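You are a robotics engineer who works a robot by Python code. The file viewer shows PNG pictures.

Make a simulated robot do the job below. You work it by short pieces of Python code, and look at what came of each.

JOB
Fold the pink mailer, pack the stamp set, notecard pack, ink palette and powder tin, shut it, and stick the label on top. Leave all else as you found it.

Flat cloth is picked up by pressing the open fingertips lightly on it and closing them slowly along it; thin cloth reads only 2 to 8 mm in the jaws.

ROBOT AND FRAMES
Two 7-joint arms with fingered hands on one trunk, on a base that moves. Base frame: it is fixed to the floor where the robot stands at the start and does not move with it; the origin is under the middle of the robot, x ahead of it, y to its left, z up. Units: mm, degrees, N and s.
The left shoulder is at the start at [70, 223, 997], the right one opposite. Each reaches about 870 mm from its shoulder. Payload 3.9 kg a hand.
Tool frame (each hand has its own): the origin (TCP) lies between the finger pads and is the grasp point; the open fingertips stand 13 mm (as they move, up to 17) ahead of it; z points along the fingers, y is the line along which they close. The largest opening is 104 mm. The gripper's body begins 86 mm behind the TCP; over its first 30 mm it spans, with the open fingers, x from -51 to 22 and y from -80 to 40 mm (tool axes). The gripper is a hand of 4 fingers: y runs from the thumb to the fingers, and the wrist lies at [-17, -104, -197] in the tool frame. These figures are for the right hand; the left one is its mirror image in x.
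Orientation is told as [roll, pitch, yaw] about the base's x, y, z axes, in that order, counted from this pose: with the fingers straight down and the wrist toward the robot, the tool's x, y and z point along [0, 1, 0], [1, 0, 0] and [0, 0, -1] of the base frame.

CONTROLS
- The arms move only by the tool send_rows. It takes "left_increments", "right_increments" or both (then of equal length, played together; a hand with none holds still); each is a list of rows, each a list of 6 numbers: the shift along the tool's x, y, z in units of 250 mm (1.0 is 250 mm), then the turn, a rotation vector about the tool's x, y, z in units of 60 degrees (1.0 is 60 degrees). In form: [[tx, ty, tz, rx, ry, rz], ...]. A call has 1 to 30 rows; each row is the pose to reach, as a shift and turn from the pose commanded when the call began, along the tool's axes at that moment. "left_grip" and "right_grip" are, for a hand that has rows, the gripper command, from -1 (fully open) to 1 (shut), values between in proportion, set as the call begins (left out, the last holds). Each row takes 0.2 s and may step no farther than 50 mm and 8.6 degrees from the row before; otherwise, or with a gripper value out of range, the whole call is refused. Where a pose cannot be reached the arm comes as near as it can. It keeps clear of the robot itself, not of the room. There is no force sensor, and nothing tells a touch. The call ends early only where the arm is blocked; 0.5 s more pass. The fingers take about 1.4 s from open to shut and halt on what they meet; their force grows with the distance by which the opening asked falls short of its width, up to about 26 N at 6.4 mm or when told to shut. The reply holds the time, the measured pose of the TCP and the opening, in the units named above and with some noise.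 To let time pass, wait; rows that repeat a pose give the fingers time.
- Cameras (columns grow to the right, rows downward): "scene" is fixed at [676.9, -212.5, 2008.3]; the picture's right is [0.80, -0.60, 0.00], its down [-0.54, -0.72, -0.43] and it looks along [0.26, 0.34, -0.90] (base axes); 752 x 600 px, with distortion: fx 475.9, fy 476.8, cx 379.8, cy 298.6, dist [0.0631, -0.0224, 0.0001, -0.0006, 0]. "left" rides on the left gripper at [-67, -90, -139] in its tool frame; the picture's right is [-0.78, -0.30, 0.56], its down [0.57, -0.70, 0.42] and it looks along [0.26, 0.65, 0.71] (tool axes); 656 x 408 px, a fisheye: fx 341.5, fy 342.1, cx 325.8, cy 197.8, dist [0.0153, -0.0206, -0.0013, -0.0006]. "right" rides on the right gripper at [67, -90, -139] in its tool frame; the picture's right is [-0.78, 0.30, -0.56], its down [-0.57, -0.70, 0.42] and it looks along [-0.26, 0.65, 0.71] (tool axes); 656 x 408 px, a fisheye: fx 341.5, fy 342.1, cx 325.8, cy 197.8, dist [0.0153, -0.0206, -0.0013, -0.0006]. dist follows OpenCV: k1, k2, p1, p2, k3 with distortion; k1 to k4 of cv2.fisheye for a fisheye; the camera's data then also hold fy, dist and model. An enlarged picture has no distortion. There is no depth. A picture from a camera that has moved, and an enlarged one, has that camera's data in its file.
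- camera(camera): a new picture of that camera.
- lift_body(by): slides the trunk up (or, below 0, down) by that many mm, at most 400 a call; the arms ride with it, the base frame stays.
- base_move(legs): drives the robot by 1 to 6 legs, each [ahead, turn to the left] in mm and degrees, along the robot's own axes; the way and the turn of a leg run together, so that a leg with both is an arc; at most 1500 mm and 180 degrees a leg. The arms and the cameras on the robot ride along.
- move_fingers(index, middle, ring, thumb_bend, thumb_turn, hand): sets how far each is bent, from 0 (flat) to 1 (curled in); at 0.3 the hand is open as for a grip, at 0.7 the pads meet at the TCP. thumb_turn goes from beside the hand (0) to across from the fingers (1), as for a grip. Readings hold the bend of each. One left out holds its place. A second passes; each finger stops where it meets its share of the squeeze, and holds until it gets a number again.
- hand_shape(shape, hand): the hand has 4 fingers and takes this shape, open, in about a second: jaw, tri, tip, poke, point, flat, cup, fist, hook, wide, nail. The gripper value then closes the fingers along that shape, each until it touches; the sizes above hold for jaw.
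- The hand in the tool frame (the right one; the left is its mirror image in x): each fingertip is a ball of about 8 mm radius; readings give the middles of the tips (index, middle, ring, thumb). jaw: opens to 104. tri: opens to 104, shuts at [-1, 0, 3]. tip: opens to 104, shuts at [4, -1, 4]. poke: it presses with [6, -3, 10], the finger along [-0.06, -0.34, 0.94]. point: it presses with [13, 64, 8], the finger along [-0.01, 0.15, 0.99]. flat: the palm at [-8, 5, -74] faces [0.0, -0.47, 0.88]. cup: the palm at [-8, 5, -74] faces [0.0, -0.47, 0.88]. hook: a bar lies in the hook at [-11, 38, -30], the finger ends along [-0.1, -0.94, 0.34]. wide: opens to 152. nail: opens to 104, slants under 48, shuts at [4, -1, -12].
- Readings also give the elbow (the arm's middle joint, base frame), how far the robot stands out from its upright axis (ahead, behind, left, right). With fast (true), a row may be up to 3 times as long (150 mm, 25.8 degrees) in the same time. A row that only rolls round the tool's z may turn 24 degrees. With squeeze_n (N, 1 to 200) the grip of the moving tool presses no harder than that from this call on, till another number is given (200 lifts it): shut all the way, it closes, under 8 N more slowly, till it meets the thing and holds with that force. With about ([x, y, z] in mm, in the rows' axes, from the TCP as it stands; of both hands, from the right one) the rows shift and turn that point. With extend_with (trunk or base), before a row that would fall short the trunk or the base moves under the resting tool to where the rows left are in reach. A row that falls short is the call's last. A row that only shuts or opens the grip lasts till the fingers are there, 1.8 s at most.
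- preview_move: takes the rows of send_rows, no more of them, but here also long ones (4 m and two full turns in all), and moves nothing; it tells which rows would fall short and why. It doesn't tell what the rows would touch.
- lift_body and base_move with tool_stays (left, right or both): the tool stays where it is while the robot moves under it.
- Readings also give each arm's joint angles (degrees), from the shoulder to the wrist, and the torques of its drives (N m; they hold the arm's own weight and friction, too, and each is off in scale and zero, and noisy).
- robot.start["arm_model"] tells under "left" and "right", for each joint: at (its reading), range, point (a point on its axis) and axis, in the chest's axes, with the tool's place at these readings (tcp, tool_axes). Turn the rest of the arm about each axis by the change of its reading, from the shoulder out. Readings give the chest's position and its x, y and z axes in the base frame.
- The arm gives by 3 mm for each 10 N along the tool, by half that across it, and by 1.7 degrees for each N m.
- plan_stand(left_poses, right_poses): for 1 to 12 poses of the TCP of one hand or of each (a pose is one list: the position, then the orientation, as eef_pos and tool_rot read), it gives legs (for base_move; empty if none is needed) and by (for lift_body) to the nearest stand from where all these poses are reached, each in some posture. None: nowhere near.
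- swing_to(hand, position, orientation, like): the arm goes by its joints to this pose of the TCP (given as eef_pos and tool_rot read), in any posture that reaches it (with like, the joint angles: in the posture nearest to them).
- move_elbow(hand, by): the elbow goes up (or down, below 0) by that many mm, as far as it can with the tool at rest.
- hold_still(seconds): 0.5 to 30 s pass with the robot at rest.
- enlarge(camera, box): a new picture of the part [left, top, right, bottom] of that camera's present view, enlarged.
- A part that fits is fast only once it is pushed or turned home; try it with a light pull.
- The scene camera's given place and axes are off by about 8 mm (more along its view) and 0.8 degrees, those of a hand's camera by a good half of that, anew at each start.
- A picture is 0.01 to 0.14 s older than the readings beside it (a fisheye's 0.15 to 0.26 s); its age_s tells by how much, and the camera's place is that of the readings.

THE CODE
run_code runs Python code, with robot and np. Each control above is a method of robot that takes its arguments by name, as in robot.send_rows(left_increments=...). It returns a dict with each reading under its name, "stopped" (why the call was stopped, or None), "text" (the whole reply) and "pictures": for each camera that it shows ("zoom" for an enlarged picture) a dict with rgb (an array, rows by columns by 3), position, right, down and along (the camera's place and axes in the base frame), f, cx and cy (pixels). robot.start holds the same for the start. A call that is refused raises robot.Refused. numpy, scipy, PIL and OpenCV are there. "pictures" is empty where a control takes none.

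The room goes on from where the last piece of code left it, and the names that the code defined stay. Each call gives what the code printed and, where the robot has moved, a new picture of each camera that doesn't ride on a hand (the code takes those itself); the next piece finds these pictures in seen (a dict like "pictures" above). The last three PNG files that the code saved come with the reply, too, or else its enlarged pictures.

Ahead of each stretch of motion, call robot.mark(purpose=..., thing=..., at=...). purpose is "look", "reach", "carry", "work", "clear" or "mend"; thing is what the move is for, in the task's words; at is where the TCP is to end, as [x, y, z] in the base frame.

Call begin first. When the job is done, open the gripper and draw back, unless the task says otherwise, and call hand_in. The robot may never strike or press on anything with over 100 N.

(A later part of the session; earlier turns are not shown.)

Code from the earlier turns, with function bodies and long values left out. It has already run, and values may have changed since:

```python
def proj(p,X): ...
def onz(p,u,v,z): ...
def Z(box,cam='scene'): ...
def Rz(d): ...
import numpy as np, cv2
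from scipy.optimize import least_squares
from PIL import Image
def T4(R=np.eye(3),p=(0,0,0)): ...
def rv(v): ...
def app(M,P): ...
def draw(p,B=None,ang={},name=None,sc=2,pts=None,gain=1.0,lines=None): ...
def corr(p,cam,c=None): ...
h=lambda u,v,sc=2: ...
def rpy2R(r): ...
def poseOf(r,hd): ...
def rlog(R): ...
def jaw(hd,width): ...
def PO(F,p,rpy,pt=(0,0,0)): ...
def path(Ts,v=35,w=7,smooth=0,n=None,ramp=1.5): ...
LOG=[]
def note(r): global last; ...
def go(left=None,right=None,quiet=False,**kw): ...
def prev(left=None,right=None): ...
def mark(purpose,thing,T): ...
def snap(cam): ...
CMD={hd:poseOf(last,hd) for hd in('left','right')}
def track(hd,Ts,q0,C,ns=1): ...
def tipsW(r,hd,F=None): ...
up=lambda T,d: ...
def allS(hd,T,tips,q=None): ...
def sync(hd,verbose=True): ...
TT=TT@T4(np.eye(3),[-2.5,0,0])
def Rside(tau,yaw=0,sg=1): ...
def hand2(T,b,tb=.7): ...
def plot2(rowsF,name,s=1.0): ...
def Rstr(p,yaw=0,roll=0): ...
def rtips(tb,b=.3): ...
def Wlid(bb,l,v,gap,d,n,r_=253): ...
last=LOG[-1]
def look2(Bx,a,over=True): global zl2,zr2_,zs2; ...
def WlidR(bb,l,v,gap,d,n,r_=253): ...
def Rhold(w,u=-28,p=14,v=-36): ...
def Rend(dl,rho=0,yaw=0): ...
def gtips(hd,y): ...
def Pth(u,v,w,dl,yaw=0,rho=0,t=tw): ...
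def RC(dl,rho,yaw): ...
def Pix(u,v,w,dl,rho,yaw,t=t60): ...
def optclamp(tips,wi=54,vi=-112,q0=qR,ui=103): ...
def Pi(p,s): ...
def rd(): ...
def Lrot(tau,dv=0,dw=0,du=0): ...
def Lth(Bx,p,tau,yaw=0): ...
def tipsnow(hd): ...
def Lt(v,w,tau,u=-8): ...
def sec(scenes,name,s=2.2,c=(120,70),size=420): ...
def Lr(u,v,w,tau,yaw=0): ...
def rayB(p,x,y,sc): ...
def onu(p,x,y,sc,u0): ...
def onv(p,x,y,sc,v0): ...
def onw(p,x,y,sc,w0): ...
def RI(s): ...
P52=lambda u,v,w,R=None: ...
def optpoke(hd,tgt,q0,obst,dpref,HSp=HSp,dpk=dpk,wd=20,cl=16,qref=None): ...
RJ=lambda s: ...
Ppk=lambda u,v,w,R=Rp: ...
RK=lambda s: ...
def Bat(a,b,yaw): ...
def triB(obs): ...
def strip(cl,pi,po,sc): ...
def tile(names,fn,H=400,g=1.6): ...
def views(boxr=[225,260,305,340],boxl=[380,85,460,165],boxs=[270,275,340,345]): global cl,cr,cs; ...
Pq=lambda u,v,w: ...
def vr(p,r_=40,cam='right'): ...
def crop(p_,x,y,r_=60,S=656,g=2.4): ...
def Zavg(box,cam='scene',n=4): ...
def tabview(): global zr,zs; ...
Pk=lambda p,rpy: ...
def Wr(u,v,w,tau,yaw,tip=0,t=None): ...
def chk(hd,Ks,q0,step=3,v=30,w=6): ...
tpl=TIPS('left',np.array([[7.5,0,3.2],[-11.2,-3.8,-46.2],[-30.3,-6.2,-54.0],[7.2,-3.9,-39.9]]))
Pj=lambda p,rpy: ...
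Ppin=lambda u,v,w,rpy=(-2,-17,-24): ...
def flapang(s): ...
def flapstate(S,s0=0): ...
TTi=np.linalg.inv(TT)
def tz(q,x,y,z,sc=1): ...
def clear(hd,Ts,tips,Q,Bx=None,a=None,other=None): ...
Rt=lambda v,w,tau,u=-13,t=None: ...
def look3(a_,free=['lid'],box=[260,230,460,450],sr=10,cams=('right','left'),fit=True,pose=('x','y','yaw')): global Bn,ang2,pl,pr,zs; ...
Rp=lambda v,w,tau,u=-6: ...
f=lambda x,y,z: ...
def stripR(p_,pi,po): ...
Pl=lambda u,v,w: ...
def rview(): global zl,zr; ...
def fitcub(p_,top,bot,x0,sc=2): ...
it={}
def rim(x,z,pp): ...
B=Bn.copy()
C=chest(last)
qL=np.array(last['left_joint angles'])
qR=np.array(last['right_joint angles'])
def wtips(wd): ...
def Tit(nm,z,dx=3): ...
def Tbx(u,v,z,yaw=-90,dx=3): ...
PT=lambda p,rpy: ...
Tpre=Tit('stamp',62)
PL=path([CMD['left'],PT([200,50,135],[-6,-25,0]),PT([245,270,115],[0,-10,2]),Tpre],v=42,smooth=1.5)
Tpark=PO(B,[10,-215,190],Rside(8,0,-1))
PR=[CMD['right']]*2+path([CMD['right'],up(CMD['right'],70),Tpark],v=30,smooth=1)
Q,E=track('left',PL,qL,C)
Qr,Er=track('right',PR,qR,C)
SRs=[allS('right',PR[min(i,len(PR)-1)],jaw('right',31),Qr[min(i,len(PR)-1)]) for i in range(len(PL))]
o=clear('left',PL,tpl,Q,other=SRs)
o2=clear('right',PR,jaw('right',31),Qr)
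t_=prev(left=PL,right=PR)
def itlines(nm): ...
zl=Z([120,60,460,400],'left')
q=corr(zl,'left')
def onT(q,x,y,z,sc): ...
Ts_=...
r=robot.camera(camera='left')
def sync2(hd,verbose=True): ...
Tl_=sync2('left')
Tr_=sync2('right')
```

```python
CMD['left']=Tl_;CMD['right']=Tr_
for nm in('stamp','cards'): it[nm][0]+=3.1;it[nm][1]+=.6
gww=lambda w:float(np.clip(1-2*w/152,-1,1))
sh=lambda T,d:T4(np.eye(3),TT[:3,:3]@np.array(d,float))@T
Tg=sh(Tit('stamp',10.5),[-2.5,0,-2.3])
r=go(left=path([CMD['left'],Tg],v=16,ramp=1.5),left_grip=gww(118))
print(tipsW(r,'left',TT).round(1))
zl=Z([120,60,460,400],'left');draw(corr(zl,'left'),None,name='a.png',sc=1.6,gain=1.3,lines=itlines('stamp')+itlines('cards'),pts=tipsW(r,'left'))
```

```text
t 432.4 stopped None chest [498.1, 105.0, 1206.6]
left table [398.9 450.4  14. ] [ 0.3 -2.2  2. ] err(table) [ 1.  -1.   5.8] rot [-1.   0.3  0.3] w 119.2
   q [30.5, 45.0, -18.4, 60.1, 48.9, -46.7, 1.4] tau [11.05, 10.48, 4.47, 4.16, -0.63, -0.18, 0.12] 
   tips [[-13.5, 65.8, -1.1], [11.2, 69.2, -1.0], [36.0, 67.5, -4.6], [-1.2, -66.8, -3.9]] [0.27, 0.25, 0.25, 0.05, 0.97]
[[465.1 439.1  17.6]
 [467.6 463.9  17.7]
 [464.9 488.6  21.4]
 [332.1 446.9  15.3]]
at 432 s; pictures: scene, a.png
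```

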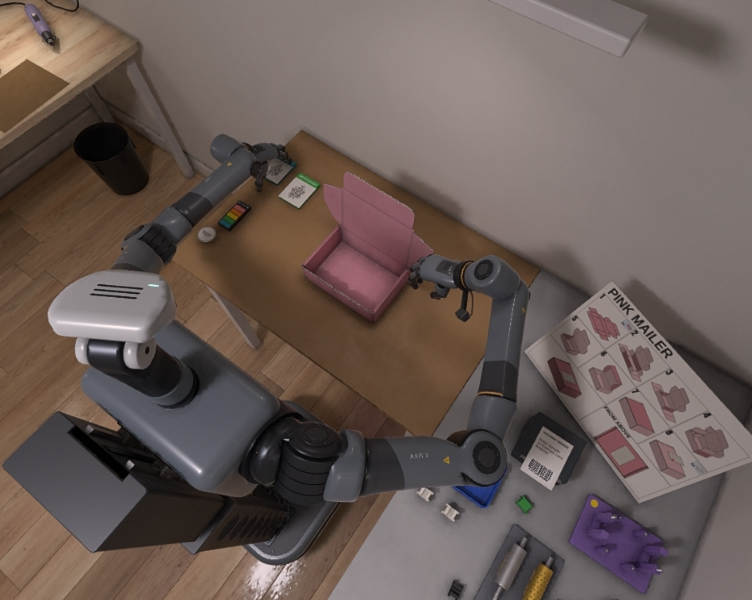

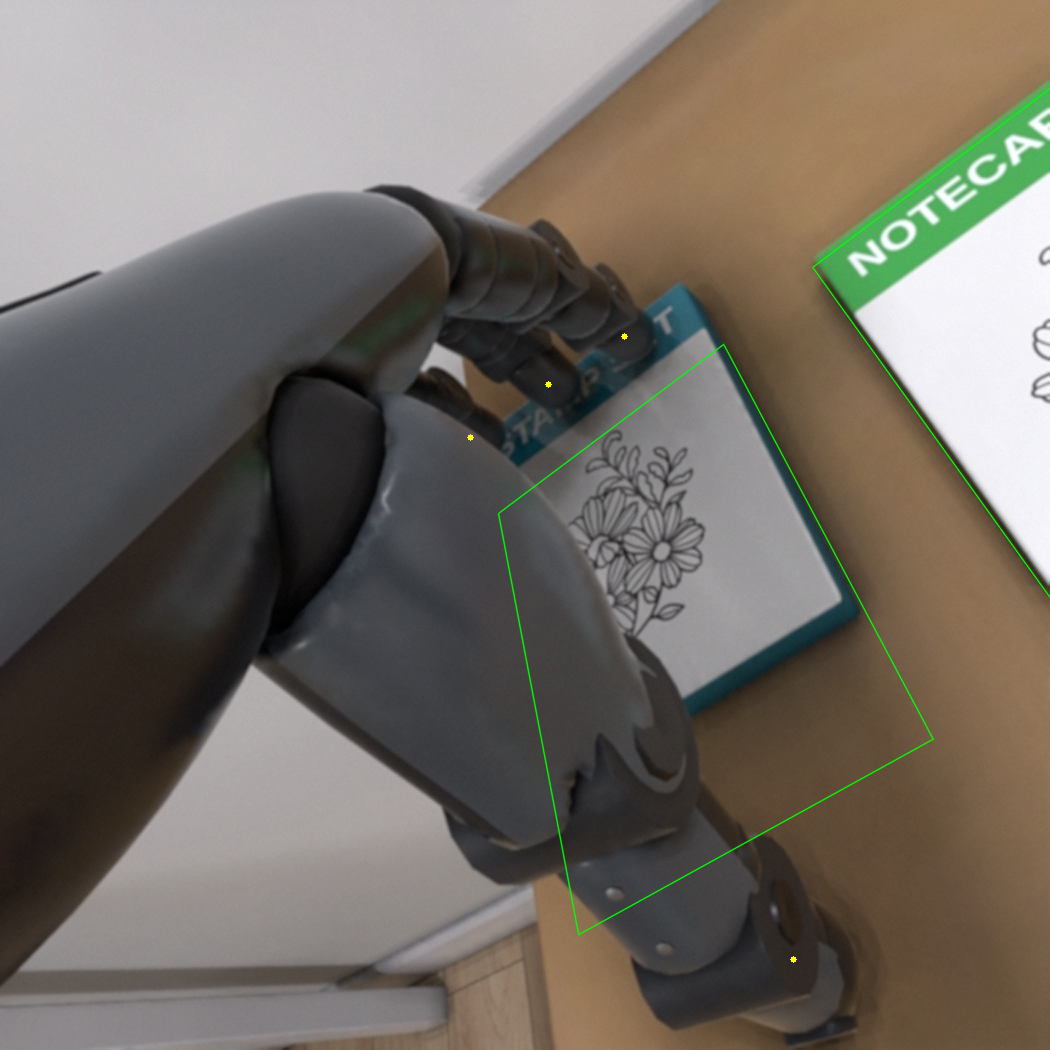

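```python
pl=snap('left')
its=dict(it)
draw(pl,None,name='l0.png',sc=2,lines=itlines('stamp')+itlines('cards'),pts=tipsW(last,'left'))
print(proj(seen['scene'],app(TT,[[400,450,0],[115,464,0]])) if 'seen' in globals() and 'scene' in seen else '')
ps=Zavg([210,60,370,220],'scene',3)
draw(ps,None,name='s0.png',sc=1,lines=itlines('stamp')+itlines('cards')+itlines('pal')+itlines('tin'))
Image.fromarray(snap('scene')['rgb']).resize((1504,1200)).save('s1.png')
print(tipsW(last,'left',TT).round(1)); print({k:v for k,v in last.items() if k.startswith('left')})
```

```text
[[277.7 180.7]
 [210.1 240.6]]
[[465.1 439.1  17.6]
 [467.6 463.9  17.7]
 [464.9 488.6  21.4]
 [332.1 446.9  15.3]]
{'left_eef_pos': [1011.5, 767.8, 814.0], 'left_tool_rot': [0.3, -2.2, 18.9], 'left_gripper_width': 119.2, 'left_shape': 'wide', 'left_bend': [0.27, 0.25, 0.25, 0.05, 0.97], 'left_fingertips': [[-13.5, 65.8, -1.1], [11.2, 69.2, -1.0], [36.0, 67.5, -4.6], [-1.2, -66.8, -3.9]], 'left_joint angles': [30.5, 45.0, -18.4, 60.1, 48.9, -46.7, 1.4], 'left_joint torques': [11.05, 10.48, 4.47, 4.16, -0.63, -0.18, 0.12], 'left_elbow': [604.6, 564.8, 1047.8], "left joints allow a turn about the tool's z of": [30.0, -80.0]}
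at 432 s; pictures: l0.png, s0.png, s1.png
```

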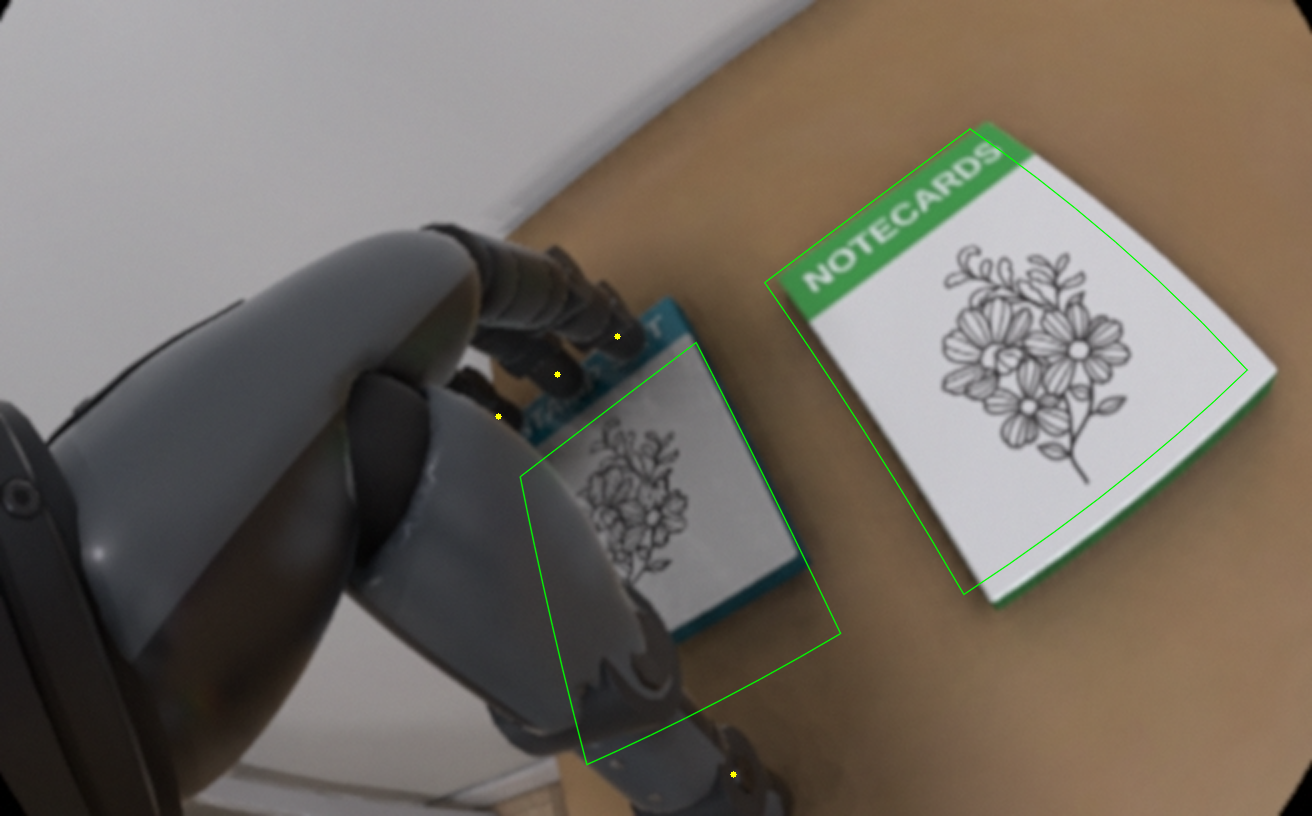

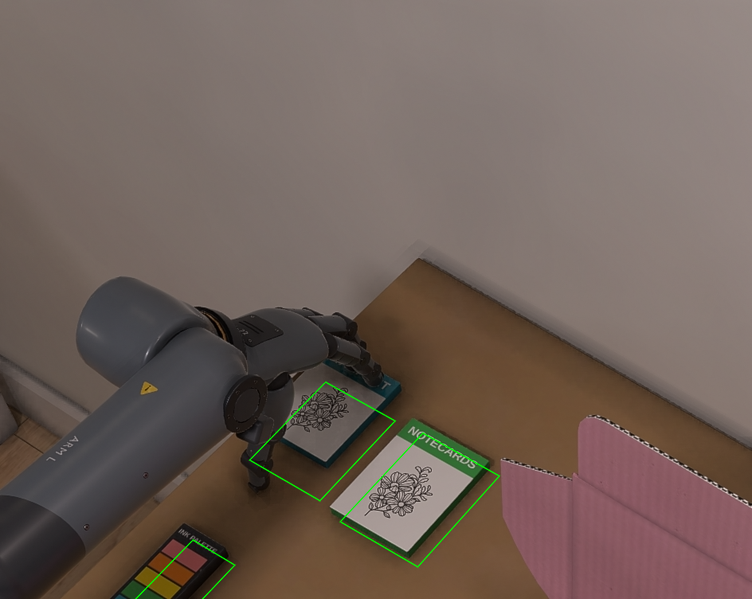

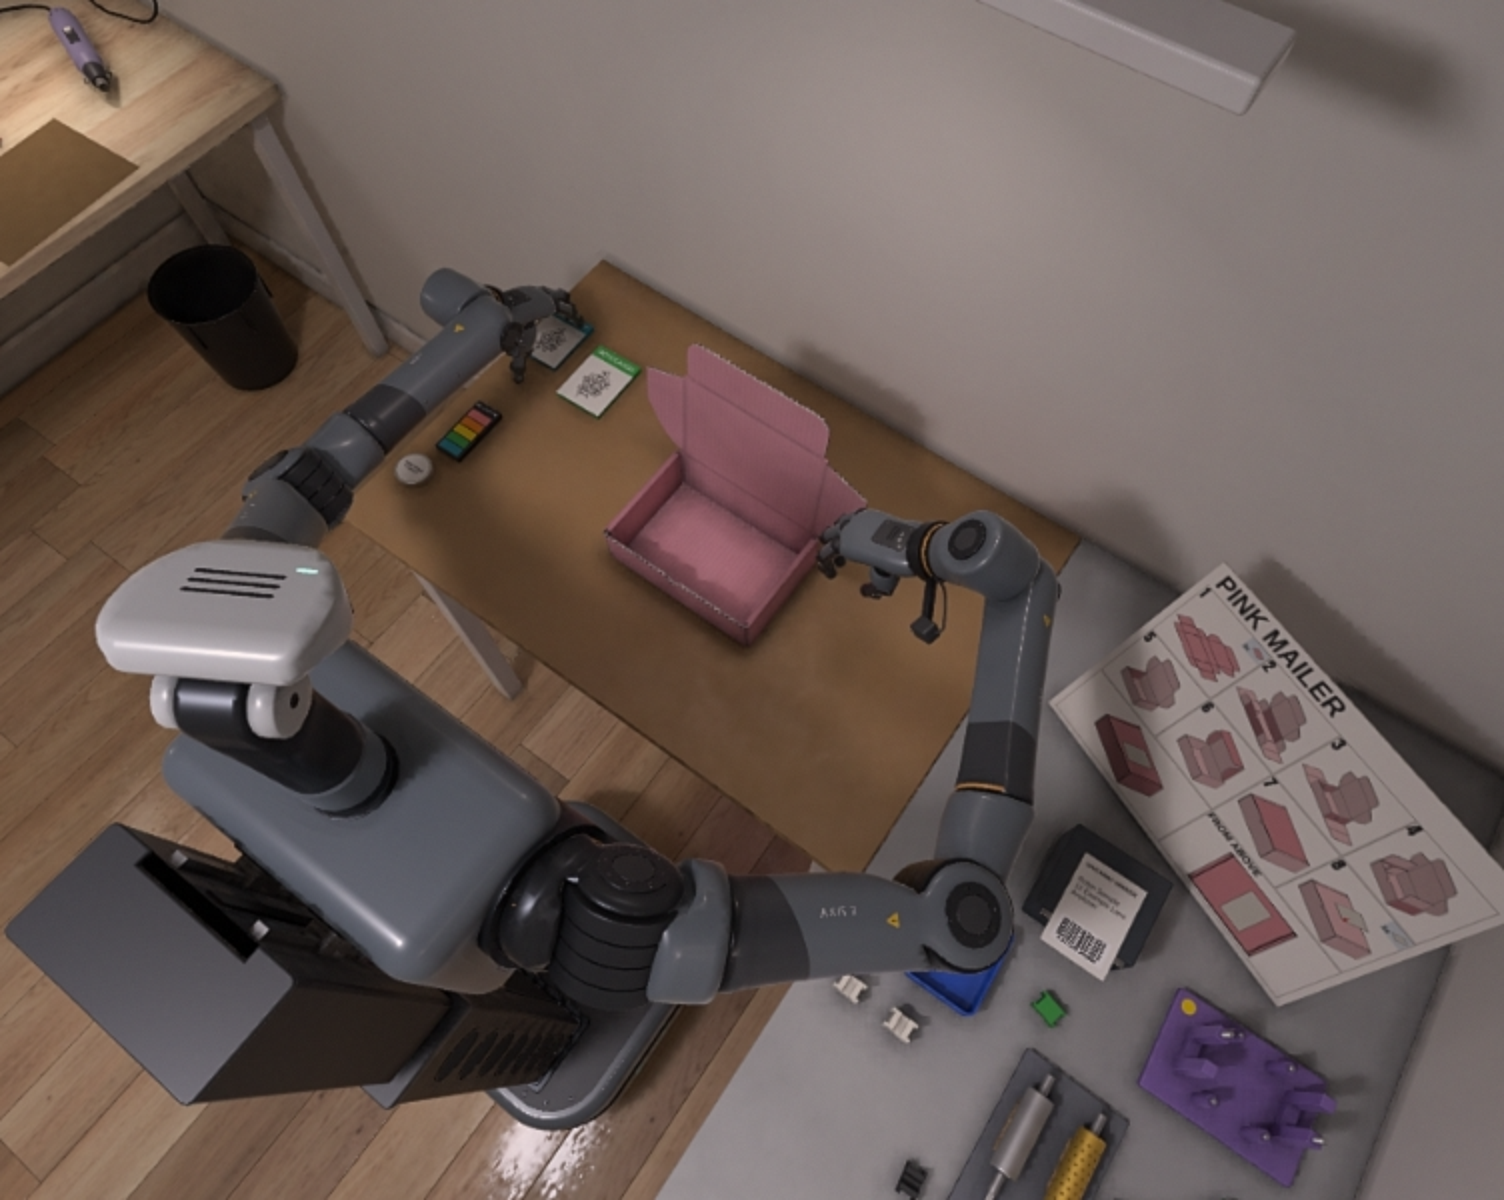

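```python
for r in LOG[-5:]:
    print(r.get('time',r.get('t')), app(TTi,[r['left_eef_pos']]).round(1), r['left_tool_rot'], r['left_gripper_width'], r['left_shape'], r['left_bend'], r['left_fingertips'], r['left_joint torques'], r.get('stopped'))
print(LOG[-1]['text'] if 'text' in LOG[-1] else LOG[-1].keys())
```

```text
424.0 [[186.9 -66.  114.9]] [-9.9, -35.1, 18.0] 0.0 poke [0.71, 0.93, 0.95, 1.0, 1.0] [[-7.2, -0.1, 2.7], [11.0, -3.1, -45.3], [30.1, -6.6, -54.1], [-6.6, -3.8, -39.3]] [6.0, -4.06, 1.27, 8.83, -1.17, 0.47, 0.14] None
425.8 [[187.2 -66.  114.7]] [-9.9, -35.1, 18.0] 0.0 poke [0.71, 0.93, 0.95, 1.0, 1.0] [[-7.2, -0.1, 2.7], [11.0, -3.1, -45.3], [30.1, -6.6, -54.1], [-6.6, -3.8, -39.3]] [5.46, -3.85, 1.53, 9.13, -1.12, 0.54, 0.1] None
429.6 [[402.7 450.5  66.4]] [0.2, -1.3, 19.0] 0.0 poke [0.71, 0.93, 0.95, 1.0, 1.0] [[-7.2, -0.1, 2.7], [11.0, -3.1, -45.3], [30.1, -6.6, -54.1], [-6.6, -3.8, -39.3]] [15.06, 11.28, 6.72, 6.08, -0.85, 0.77, 0.13] None
430.5 [[402.8 450.1  66.1]] [0.2, -1.3, 19.0] 134.2 wide [0.15, 0.19, 0.2, 0.0, 0.96] [[-16.0, 81.0, -12.0], [10.8, 78.2, -10.1], [36.2, 73.8, -10.8], [-1.4, -69.4, -4.5]] [15.42, 12.12, 6.75, 5.92, -0.82, 0.87, 0.13] None
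432.4 [[398.9 450.4  14. ]] [0.3, -2.2, 18.9] 119.2 wide [0.27, 0.25, 0.25, 0.05, 0.97] [[-13.5, 65.8, -1.1], [11.2, 69.2, -1.0], [36.0, 67.5, -4.6], [-1.2, -66.8, -3.9]] [11.05, 10.48, 4.47, 4.16, -0.63, -0.18, 0.12] None
t: 432.4
left_eef_pos: [1011.5, 767.8, 814.0]
left_tool_rot: [0.3, -2.2, 18.9]
left_gripper_width: 119.2
left_shape: wide
left_bend: [0.27, 0.25, 0.25, 0.05, 0.97]
left_fingertips: [[-13.5, 65.8, -1.1], [11.2, 69.2, -1.0], [36.0, 67.5, -4.6], [-1.2, -66.8, -3.9]]
left_joint angles: [30.5, 45.0, -18.4, 60.1, 48.9, -46.7, 1.4]
left_joint torques: [11.05, 10.48, 4.47, 4.16, -0.63, -0.18, 0.12]
left_elbow: [604.6, 564.8, 1047.8]
right_eef_pos: [1070.0, 113.8, 991.7]
right_tool_rot: [0.5, -7.9, 106.6]
right_gripper_width: 31.6
right_shape: jaw
right_bend: [0.58, 0.58, 0.59, 0.58, 1.0]
right_fingertips: [[8.7, 23.0, 4.1], [-10.7, 23.4, 3.9], [-30.6, 23.0, -0.4], [0.0, -23.7, 3.1]]
right_joint angles: [44.4, 59.2, -39.2, 80.5, -66.4, 75.9, 108.5]
right_joint torques: [19.42, 9.68, 12.81, 1.58, 1.53, -0.22, 0.03]
right_elbow: [875.9, -235.5, 1126.8]
left joints allow a turn about the tool's z of: [30.0, -80.0]
trunk travel left (down, up): [-660.0, 280.0]
robot x, y, heading: [498.7, 105.5, 16.9]
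stands out: [770.0, 241.0, 531.0, 511.0]
chest position: [498.1, 105.0, 1206.6]
chest axes: [[0.9558, 0.2942, 0.0009], [-0.2942, 0.9558, 0.0007], [-0.0006, -0.0009, 1.0]]
at 432 s; pictures: none, as the robot has not moved
```

```python
zl=corr(Zavg([220,110,440,350],'left',3),'left')
zs=corr(Zavg([245,140,325,210],'scene',4),'scene')
it['stamp']=np.array([433,455,2.2,99,74.4,8.7])
draw(zl,None,name='a.png',sc=2,gain=1.8,lines=itlines('stamp')+itlines('cards'),pts=tipsW(last,'left'))
draw(zs,None,name='b.png',sc=1.6,gain=1.8,lines=itlines('stamp')+itlines('cards'),pts=tipsW(last,'left'))
print(zl['rgb'].shape,zs['rgb'].shape)
```

```text
(656, 656, 3) (599, 752, 3)
at 432 s; pictures: a.png, b.png
```

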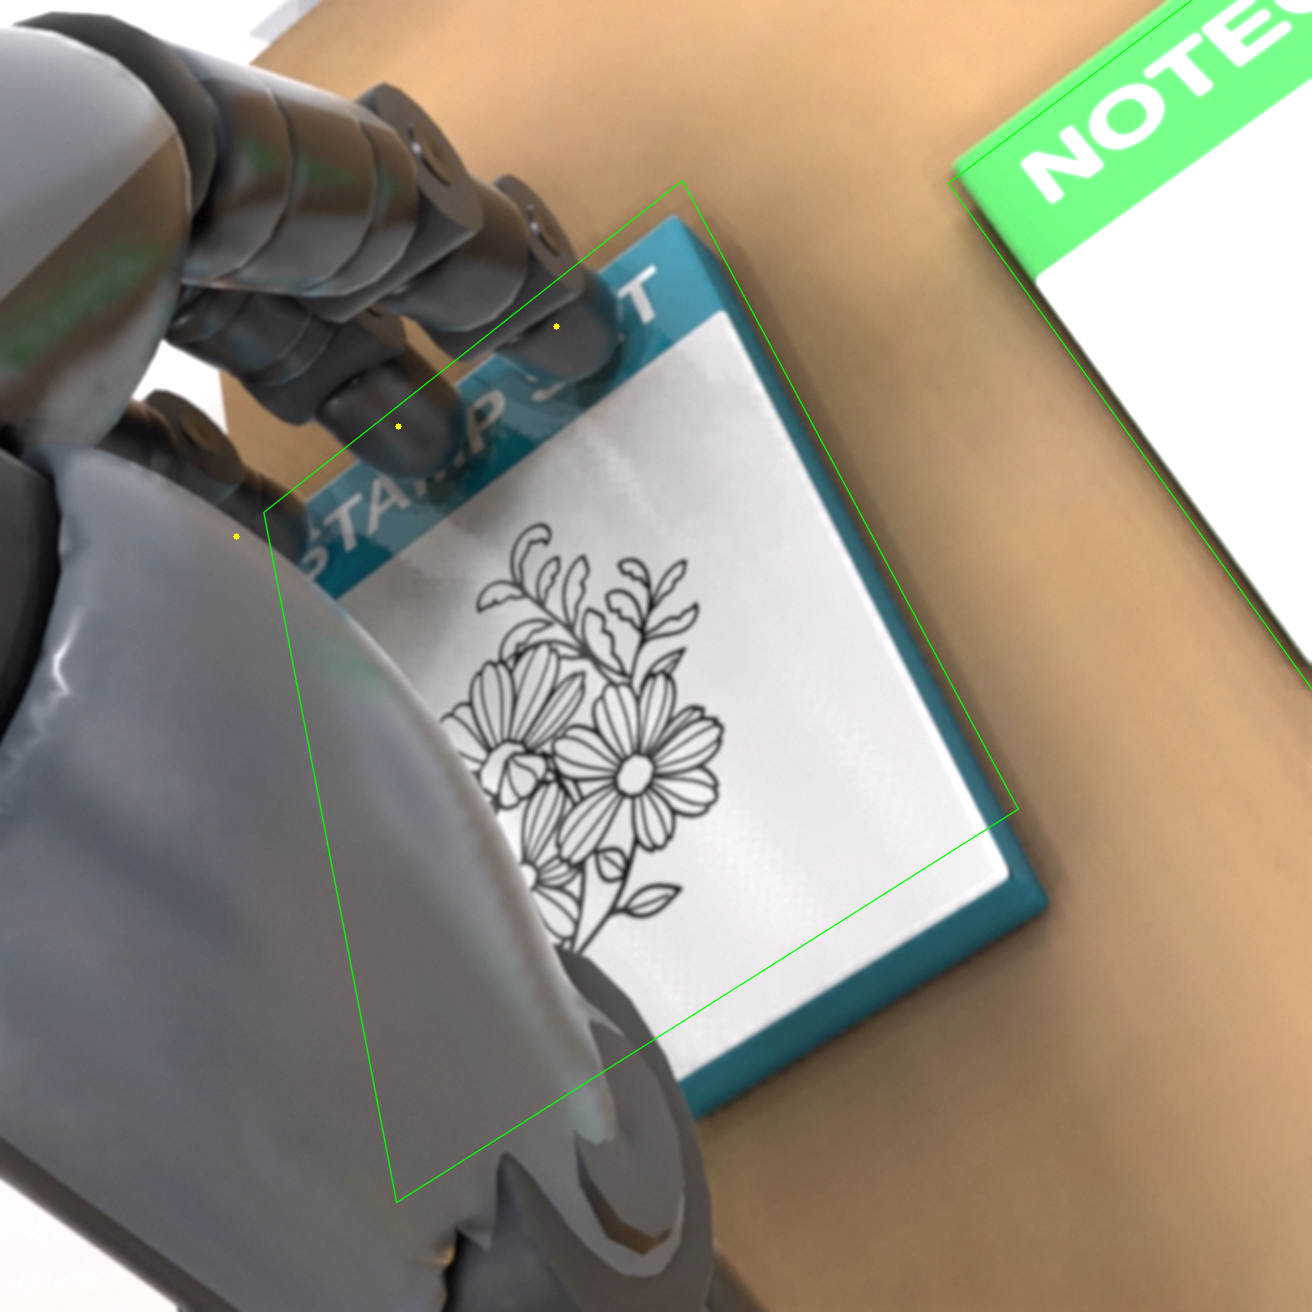

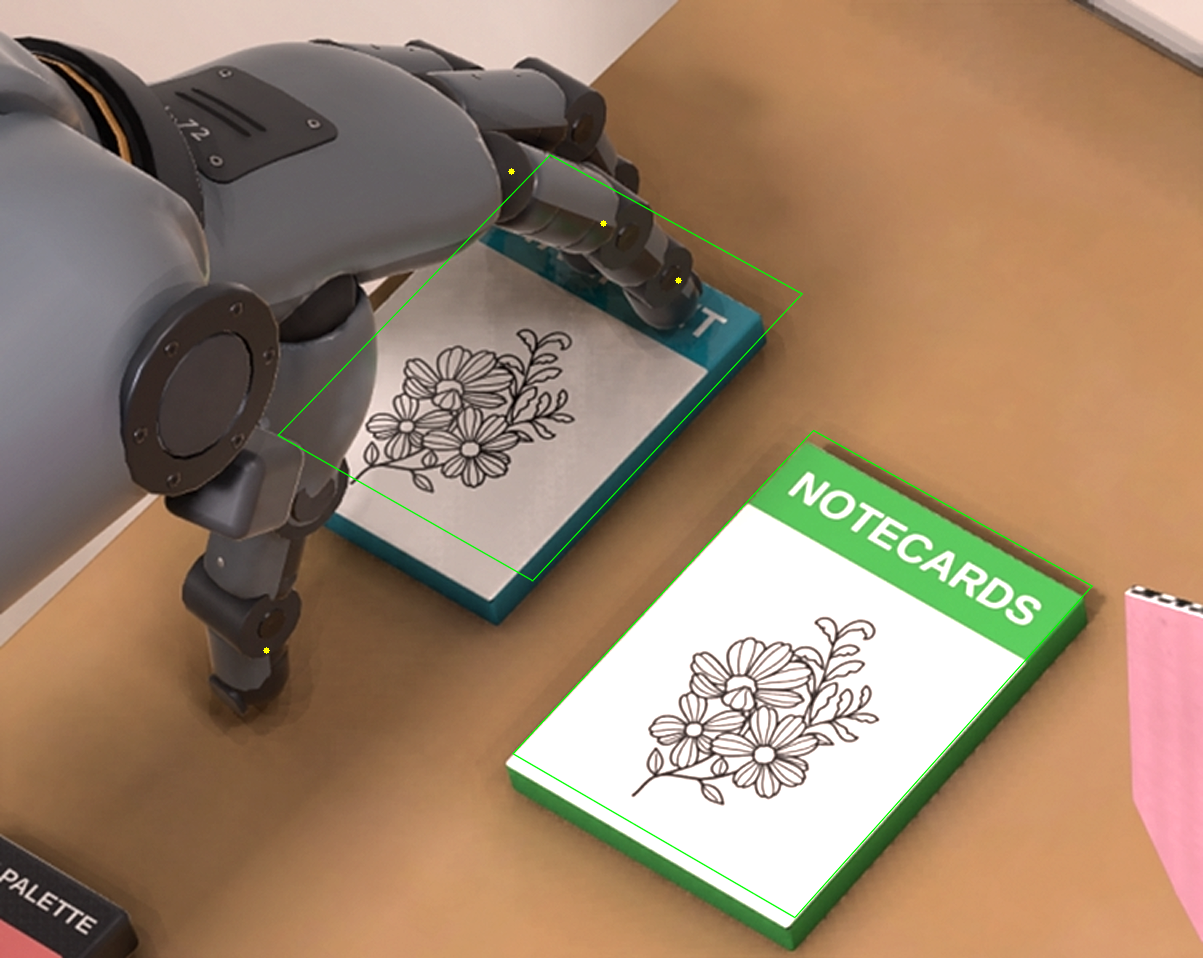

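```python
P1=[onT(zl,x,y,8.7,2) for x,y in [(672,216),(1008,874)]];P2=[onT(zs,x,y,8.7,1.6) for x,y in [(762,318),(490,599),(507,765),(790,929),(1083,594),(806,443)]]
print(np.round(P1,1),np.round(P2,1))
zr=corr(Zavg([230,150,430,350],'right',2),'right');draw(zr,None,name='a.png',sc=1.3,gain=1.5,pts=tipsW(last,'right'))
zt=corr(Zavg([300,320,440,408],'left',2),'left');draw(zt,None,name='b.png',sc=1.4,gain=2.2,pts=tipsW(last,'left'))
zz=corr(Zavg([245,172,277,200],'scene',5),'scene');draw(zz,None,name='c.png',sc=1,gain=2.2,pts=tipsW(last,'left'))
```

```text
[[479.3 422.9   8.7]
 [380.1 419.2   8.7]] [[473.  422.5   8.7]
 [375.4 420.2   8.7]
 [343.  386.8   8.7]
 [346.  307.3   8.7]
 [454.9 312.7   8.7]
 [451.1 390.9   8.7]]
at 432 s; pictures: a.png, b.png, c.png
```

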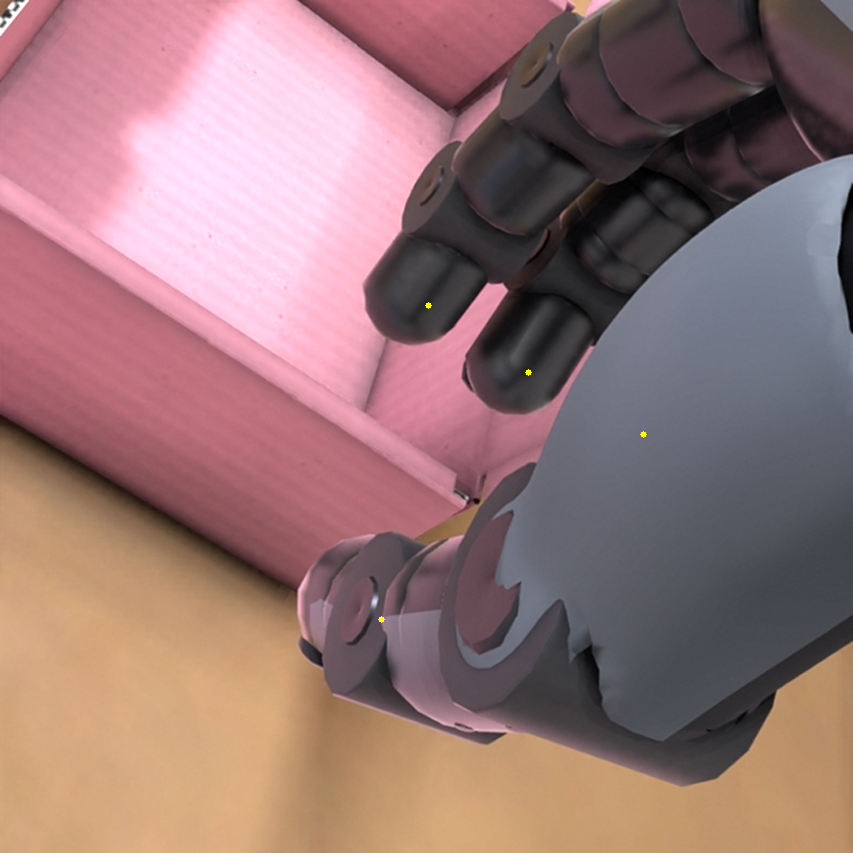

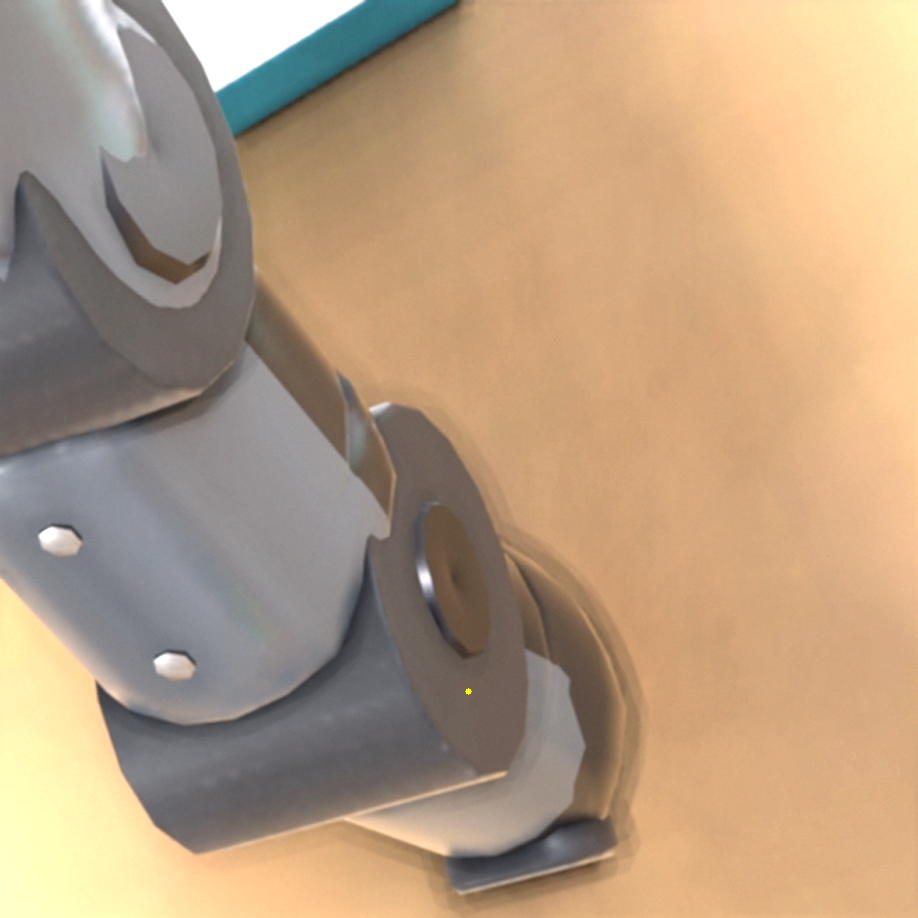

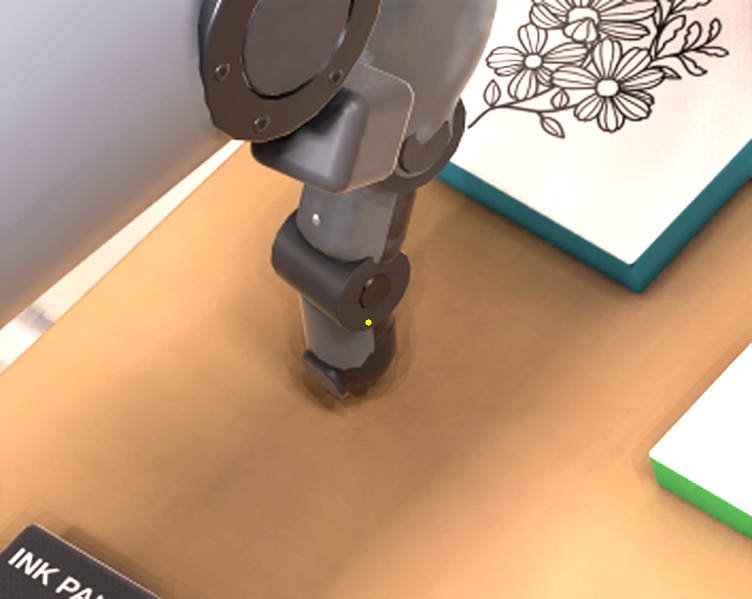

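```python
it['stamp']=np.array([429.7,458.2,2.1,99,74.4,8.7]);it['cards'][0]=404
def Tit(nm,z,dx=0,da=-2.9):
    x=it[nm];yaw=x[2] if nm!='tin' else 10.
    return TT@T4(Rz(yaw),[x[0]+da,x[1],z])@T4(rpy2R([0,0,0]))@T4(np.eye(3),[-dx,0,0])
def Tbx(u,v,z,yaw=-90,dx=0): return B@T4(Rz(yaw),[u,v,z])@T4(rpy2R([0,0,0]))@T4(np.eye(3),[-dx,0,0])
T0=CMD['left'];print(app(TTi,T0[:3,3]))
Tg=Tit('stamp',9.5)
Ts=path([T0,up(T0,11),sh(Tit('stamp',21),[-5,0,0]),Tit('stamp',16),Tg],v=8,smooth=3)
print(np.round([app(TTi,T[:3,3]) for T in Ts],1))
Q,E=track('left',Ts,last['left_joint angles'],C);print(Q[-1].round(),E.max(0))
prev(left=Ts)
```

```text
[397.9 451.4   8.2]
[[397.9 451.4  10.7]
 [400.9 452.3  16.7]
 [408.  454.2  18.2]
 [415.2 455.9  18.4]
 [422.5 457.7  17.5]
 [426.8 458.2  12. ]
 [426.8 458.2   9.5]]
[ 44.  41. -22.  39.  55. -45.  -9.] 0.00078957825702267
every row is in reach
at 432 s; pictures: scene
```

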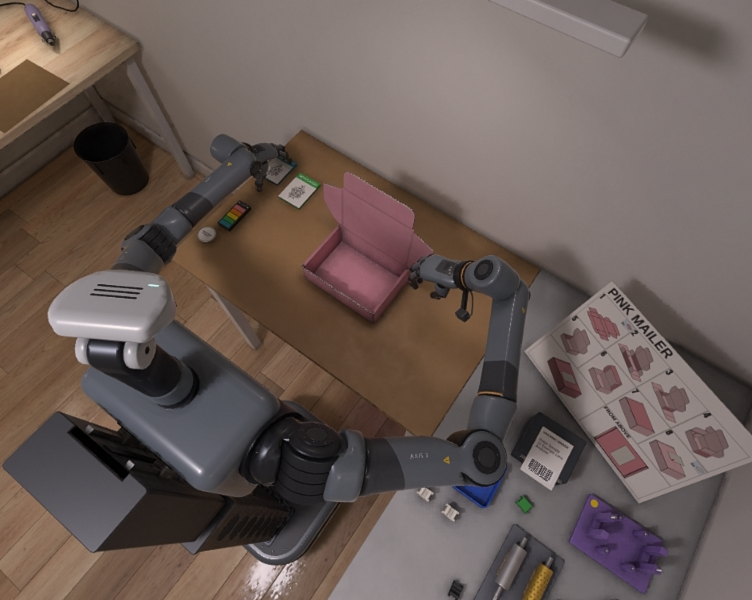

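```python
wp=[(397.9,451.4,13.5),(398.5,451.6,19.5),(405,453,22),(414,455.5,22),(422.5,457.5,21),(426.8,458.2,17),(426.8,458.2,12),(426.8,458.2,9.5)]
Ts=[PT(p,[0,-1.2*max(0,1-(i+1)/4),2.1]) for i,p in enumerate(wp)]
mark('mend','stamp set',Ts[-1])
r=go(left=Ts)
print(tipsW(r,'left',TT).round(1),r['left_joint torques'])
zl=corr(Zavg([220,110,460,400],'left',2),'left')
draw(zl,None,name='a.png',sc=1.5,gain=1.8,lines=itlines('stamp')+itlines('cards'),pts=tipsW(last,'left'))
zs=corr(Zavg([245,140,325,210],'scene',3),'scene')
draw(zs,None,name='b.png',sc=1.4,gain=1.8,lines=itlines('stamp')+itlines('cards'),pts=tipsW(last,'left'))
```

```text
t 434.3 stopped None chest [497.4, 105.8, 1207.7]
left table [427.2 459.    9.7] [ 0.1 -0.1  2.2] err(table) [0.4 0.8 0.2] rot [-0.1  0.1 -0.1] w 118.7
   q [43.0, 40.9, -21.4, 40.9, 53.8, -45.7, -7.6] tau [16.61, 10.53, 4.53, 6.19, -0.78, 0.79, 0.1] 
   tips [[-13.5, 65.8, -1.1], [11.5, 66.7, 0.4], [36.0, 67.5, -4.6], [-1.2, -66.8, -3.9]] [0.27, 0.26, 0.25, 0.06, 0.97]
[[493.4 448.   10.9]
 [493.4 473.    9.4]
 [493.3 497.5  14.5]
 [360.5 455.3  13.5]] [16.61, 10.53, 4.53, 6.19, -0.78, 0.79, 0.1]
at 434 s; pictures: scene, a.png, b.png
```

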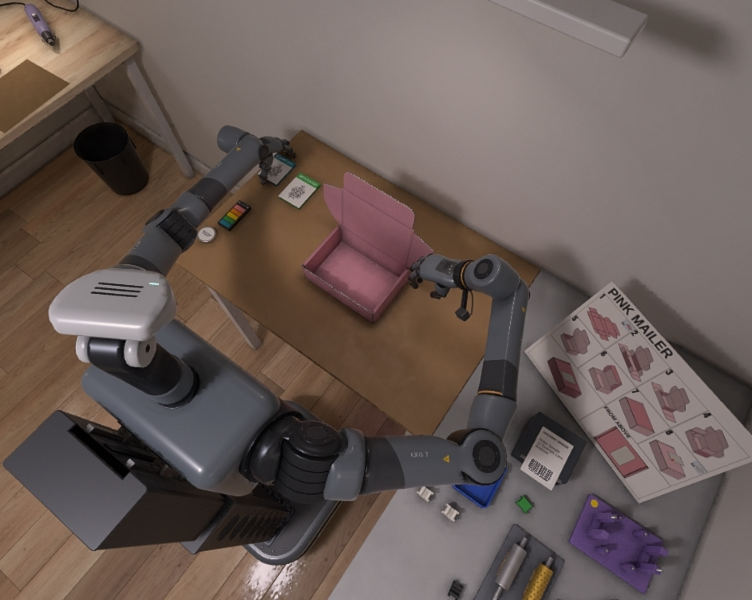

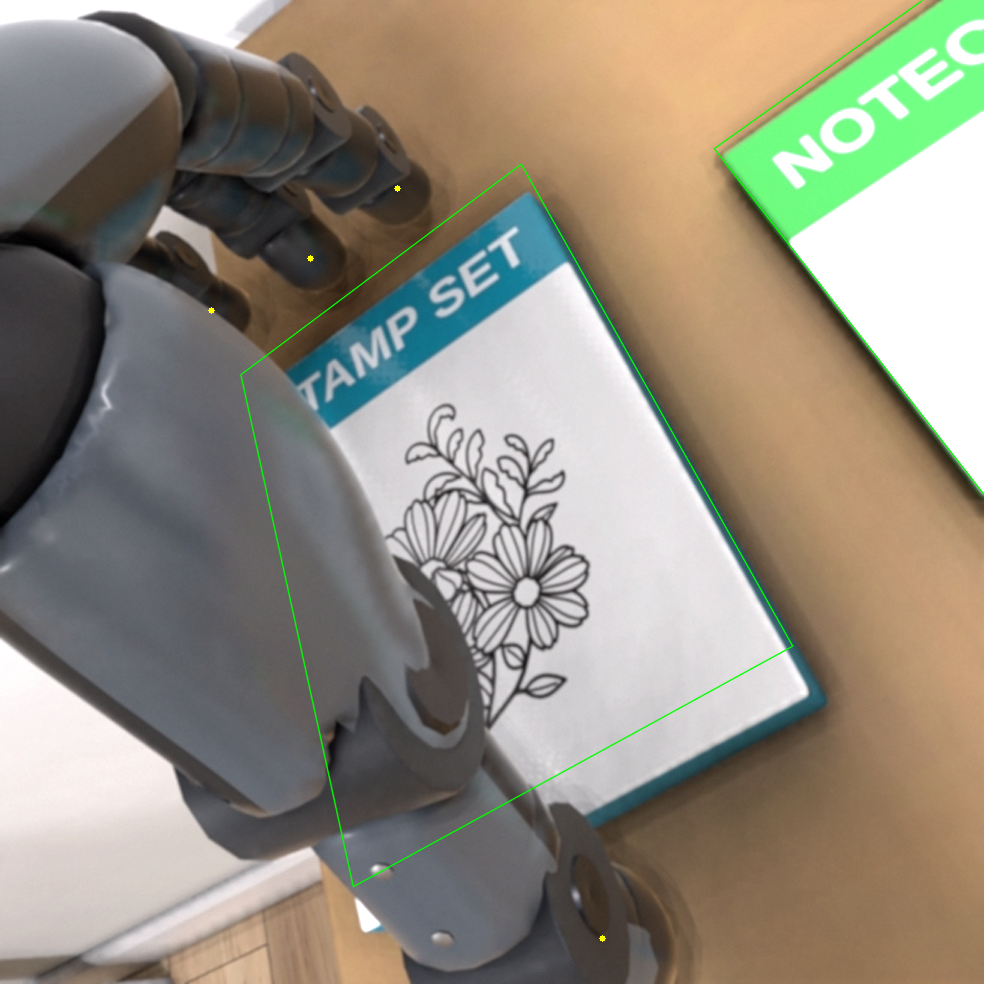

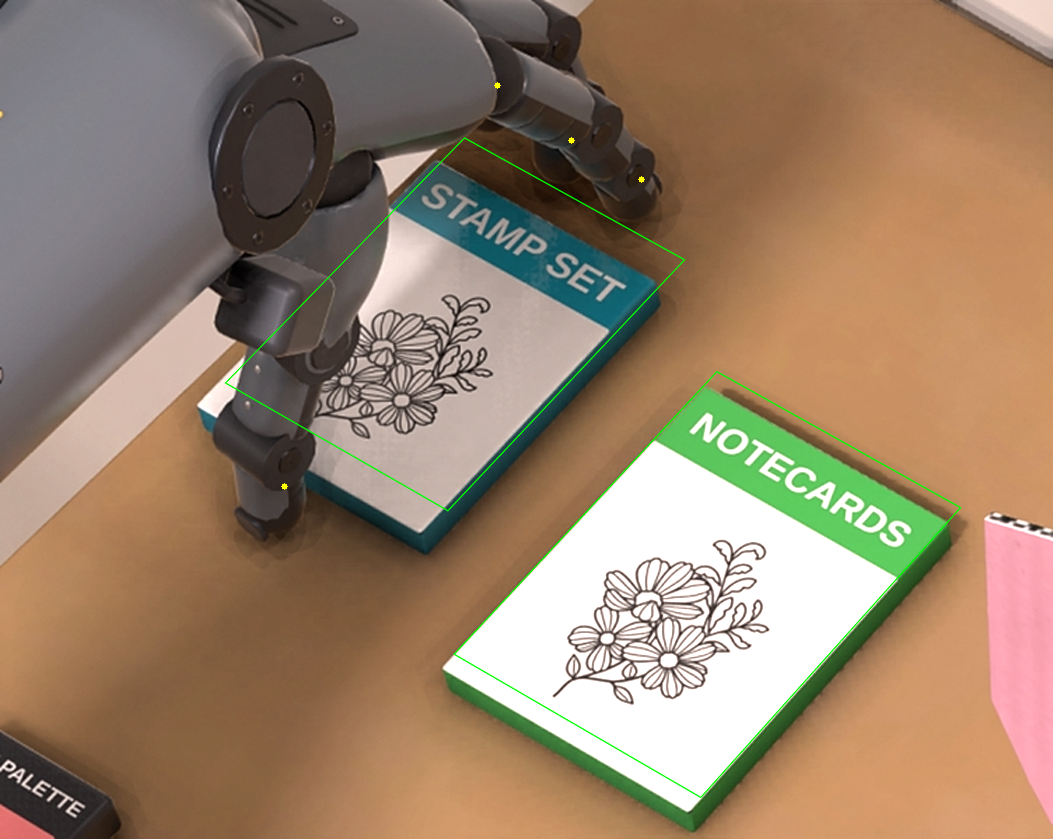

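```python
it['stamp'][0]=423.7
T1=PT((424.5,458.2,10.3),[0,0,2.1]);T2=PT((423.5,458.2,11),[0,0,2.1])
mark('reach','stamp set',T2)
r=go(left=[T1,T2,T2],left_grip=1,squeeze_n=10)
print(tipsW(r,'left',TT).round(1),r['left_joint torques'])
zl=corr(Zavg([220,110,460,400],'left',2),'left')
draw(zl,None,name='a.png',sc=1.5,gain=1.8,lines=itlines('stamp')+itlines('cards'),pts=tipsW(last,'left'))
zs=corr(Zavg([245,140,325,210],'scene',3),'scene')
draw(zs,None,name='b.png',sc=1.4,gain=1.8,pts=tipsW(last,'left'))
```

```text
t 435.4 stopped None chest [497.3, 105.6, 1207.7]
left table [425.4 458.2  12.7] [ 0.1 -0.2  2.2] err(table) [1.9 0.  1.7] rot [-0.2  0.1 -0.1] w 96.9
   q [41.5, 41.7, -21.0, 43.6, 53.2, -46.2, -6.3] tau [15.2, 10.89, 4.02, 5.68, -0.67, 0.39, 0.06] 
   tips [[-12.0, 54.5, 4.1], [10.9, 55.3, 3.3], [33.2, 52.7, -0.6], [0.4, -61.2, 1.4]] [0.34, 0.34, 0.35, 0.32, 0.97]
[[480.3 448.3   8.8]
 [480.2 471.2   9.6]
 [476.8 493.4  13.5]
 [364.2 456.3  11.1]] [15.2, 10.89, 4.02, 5.68, -0.67, 0.39, 0.06]
at 435 s; pictures: scene, a.png, b.png
```

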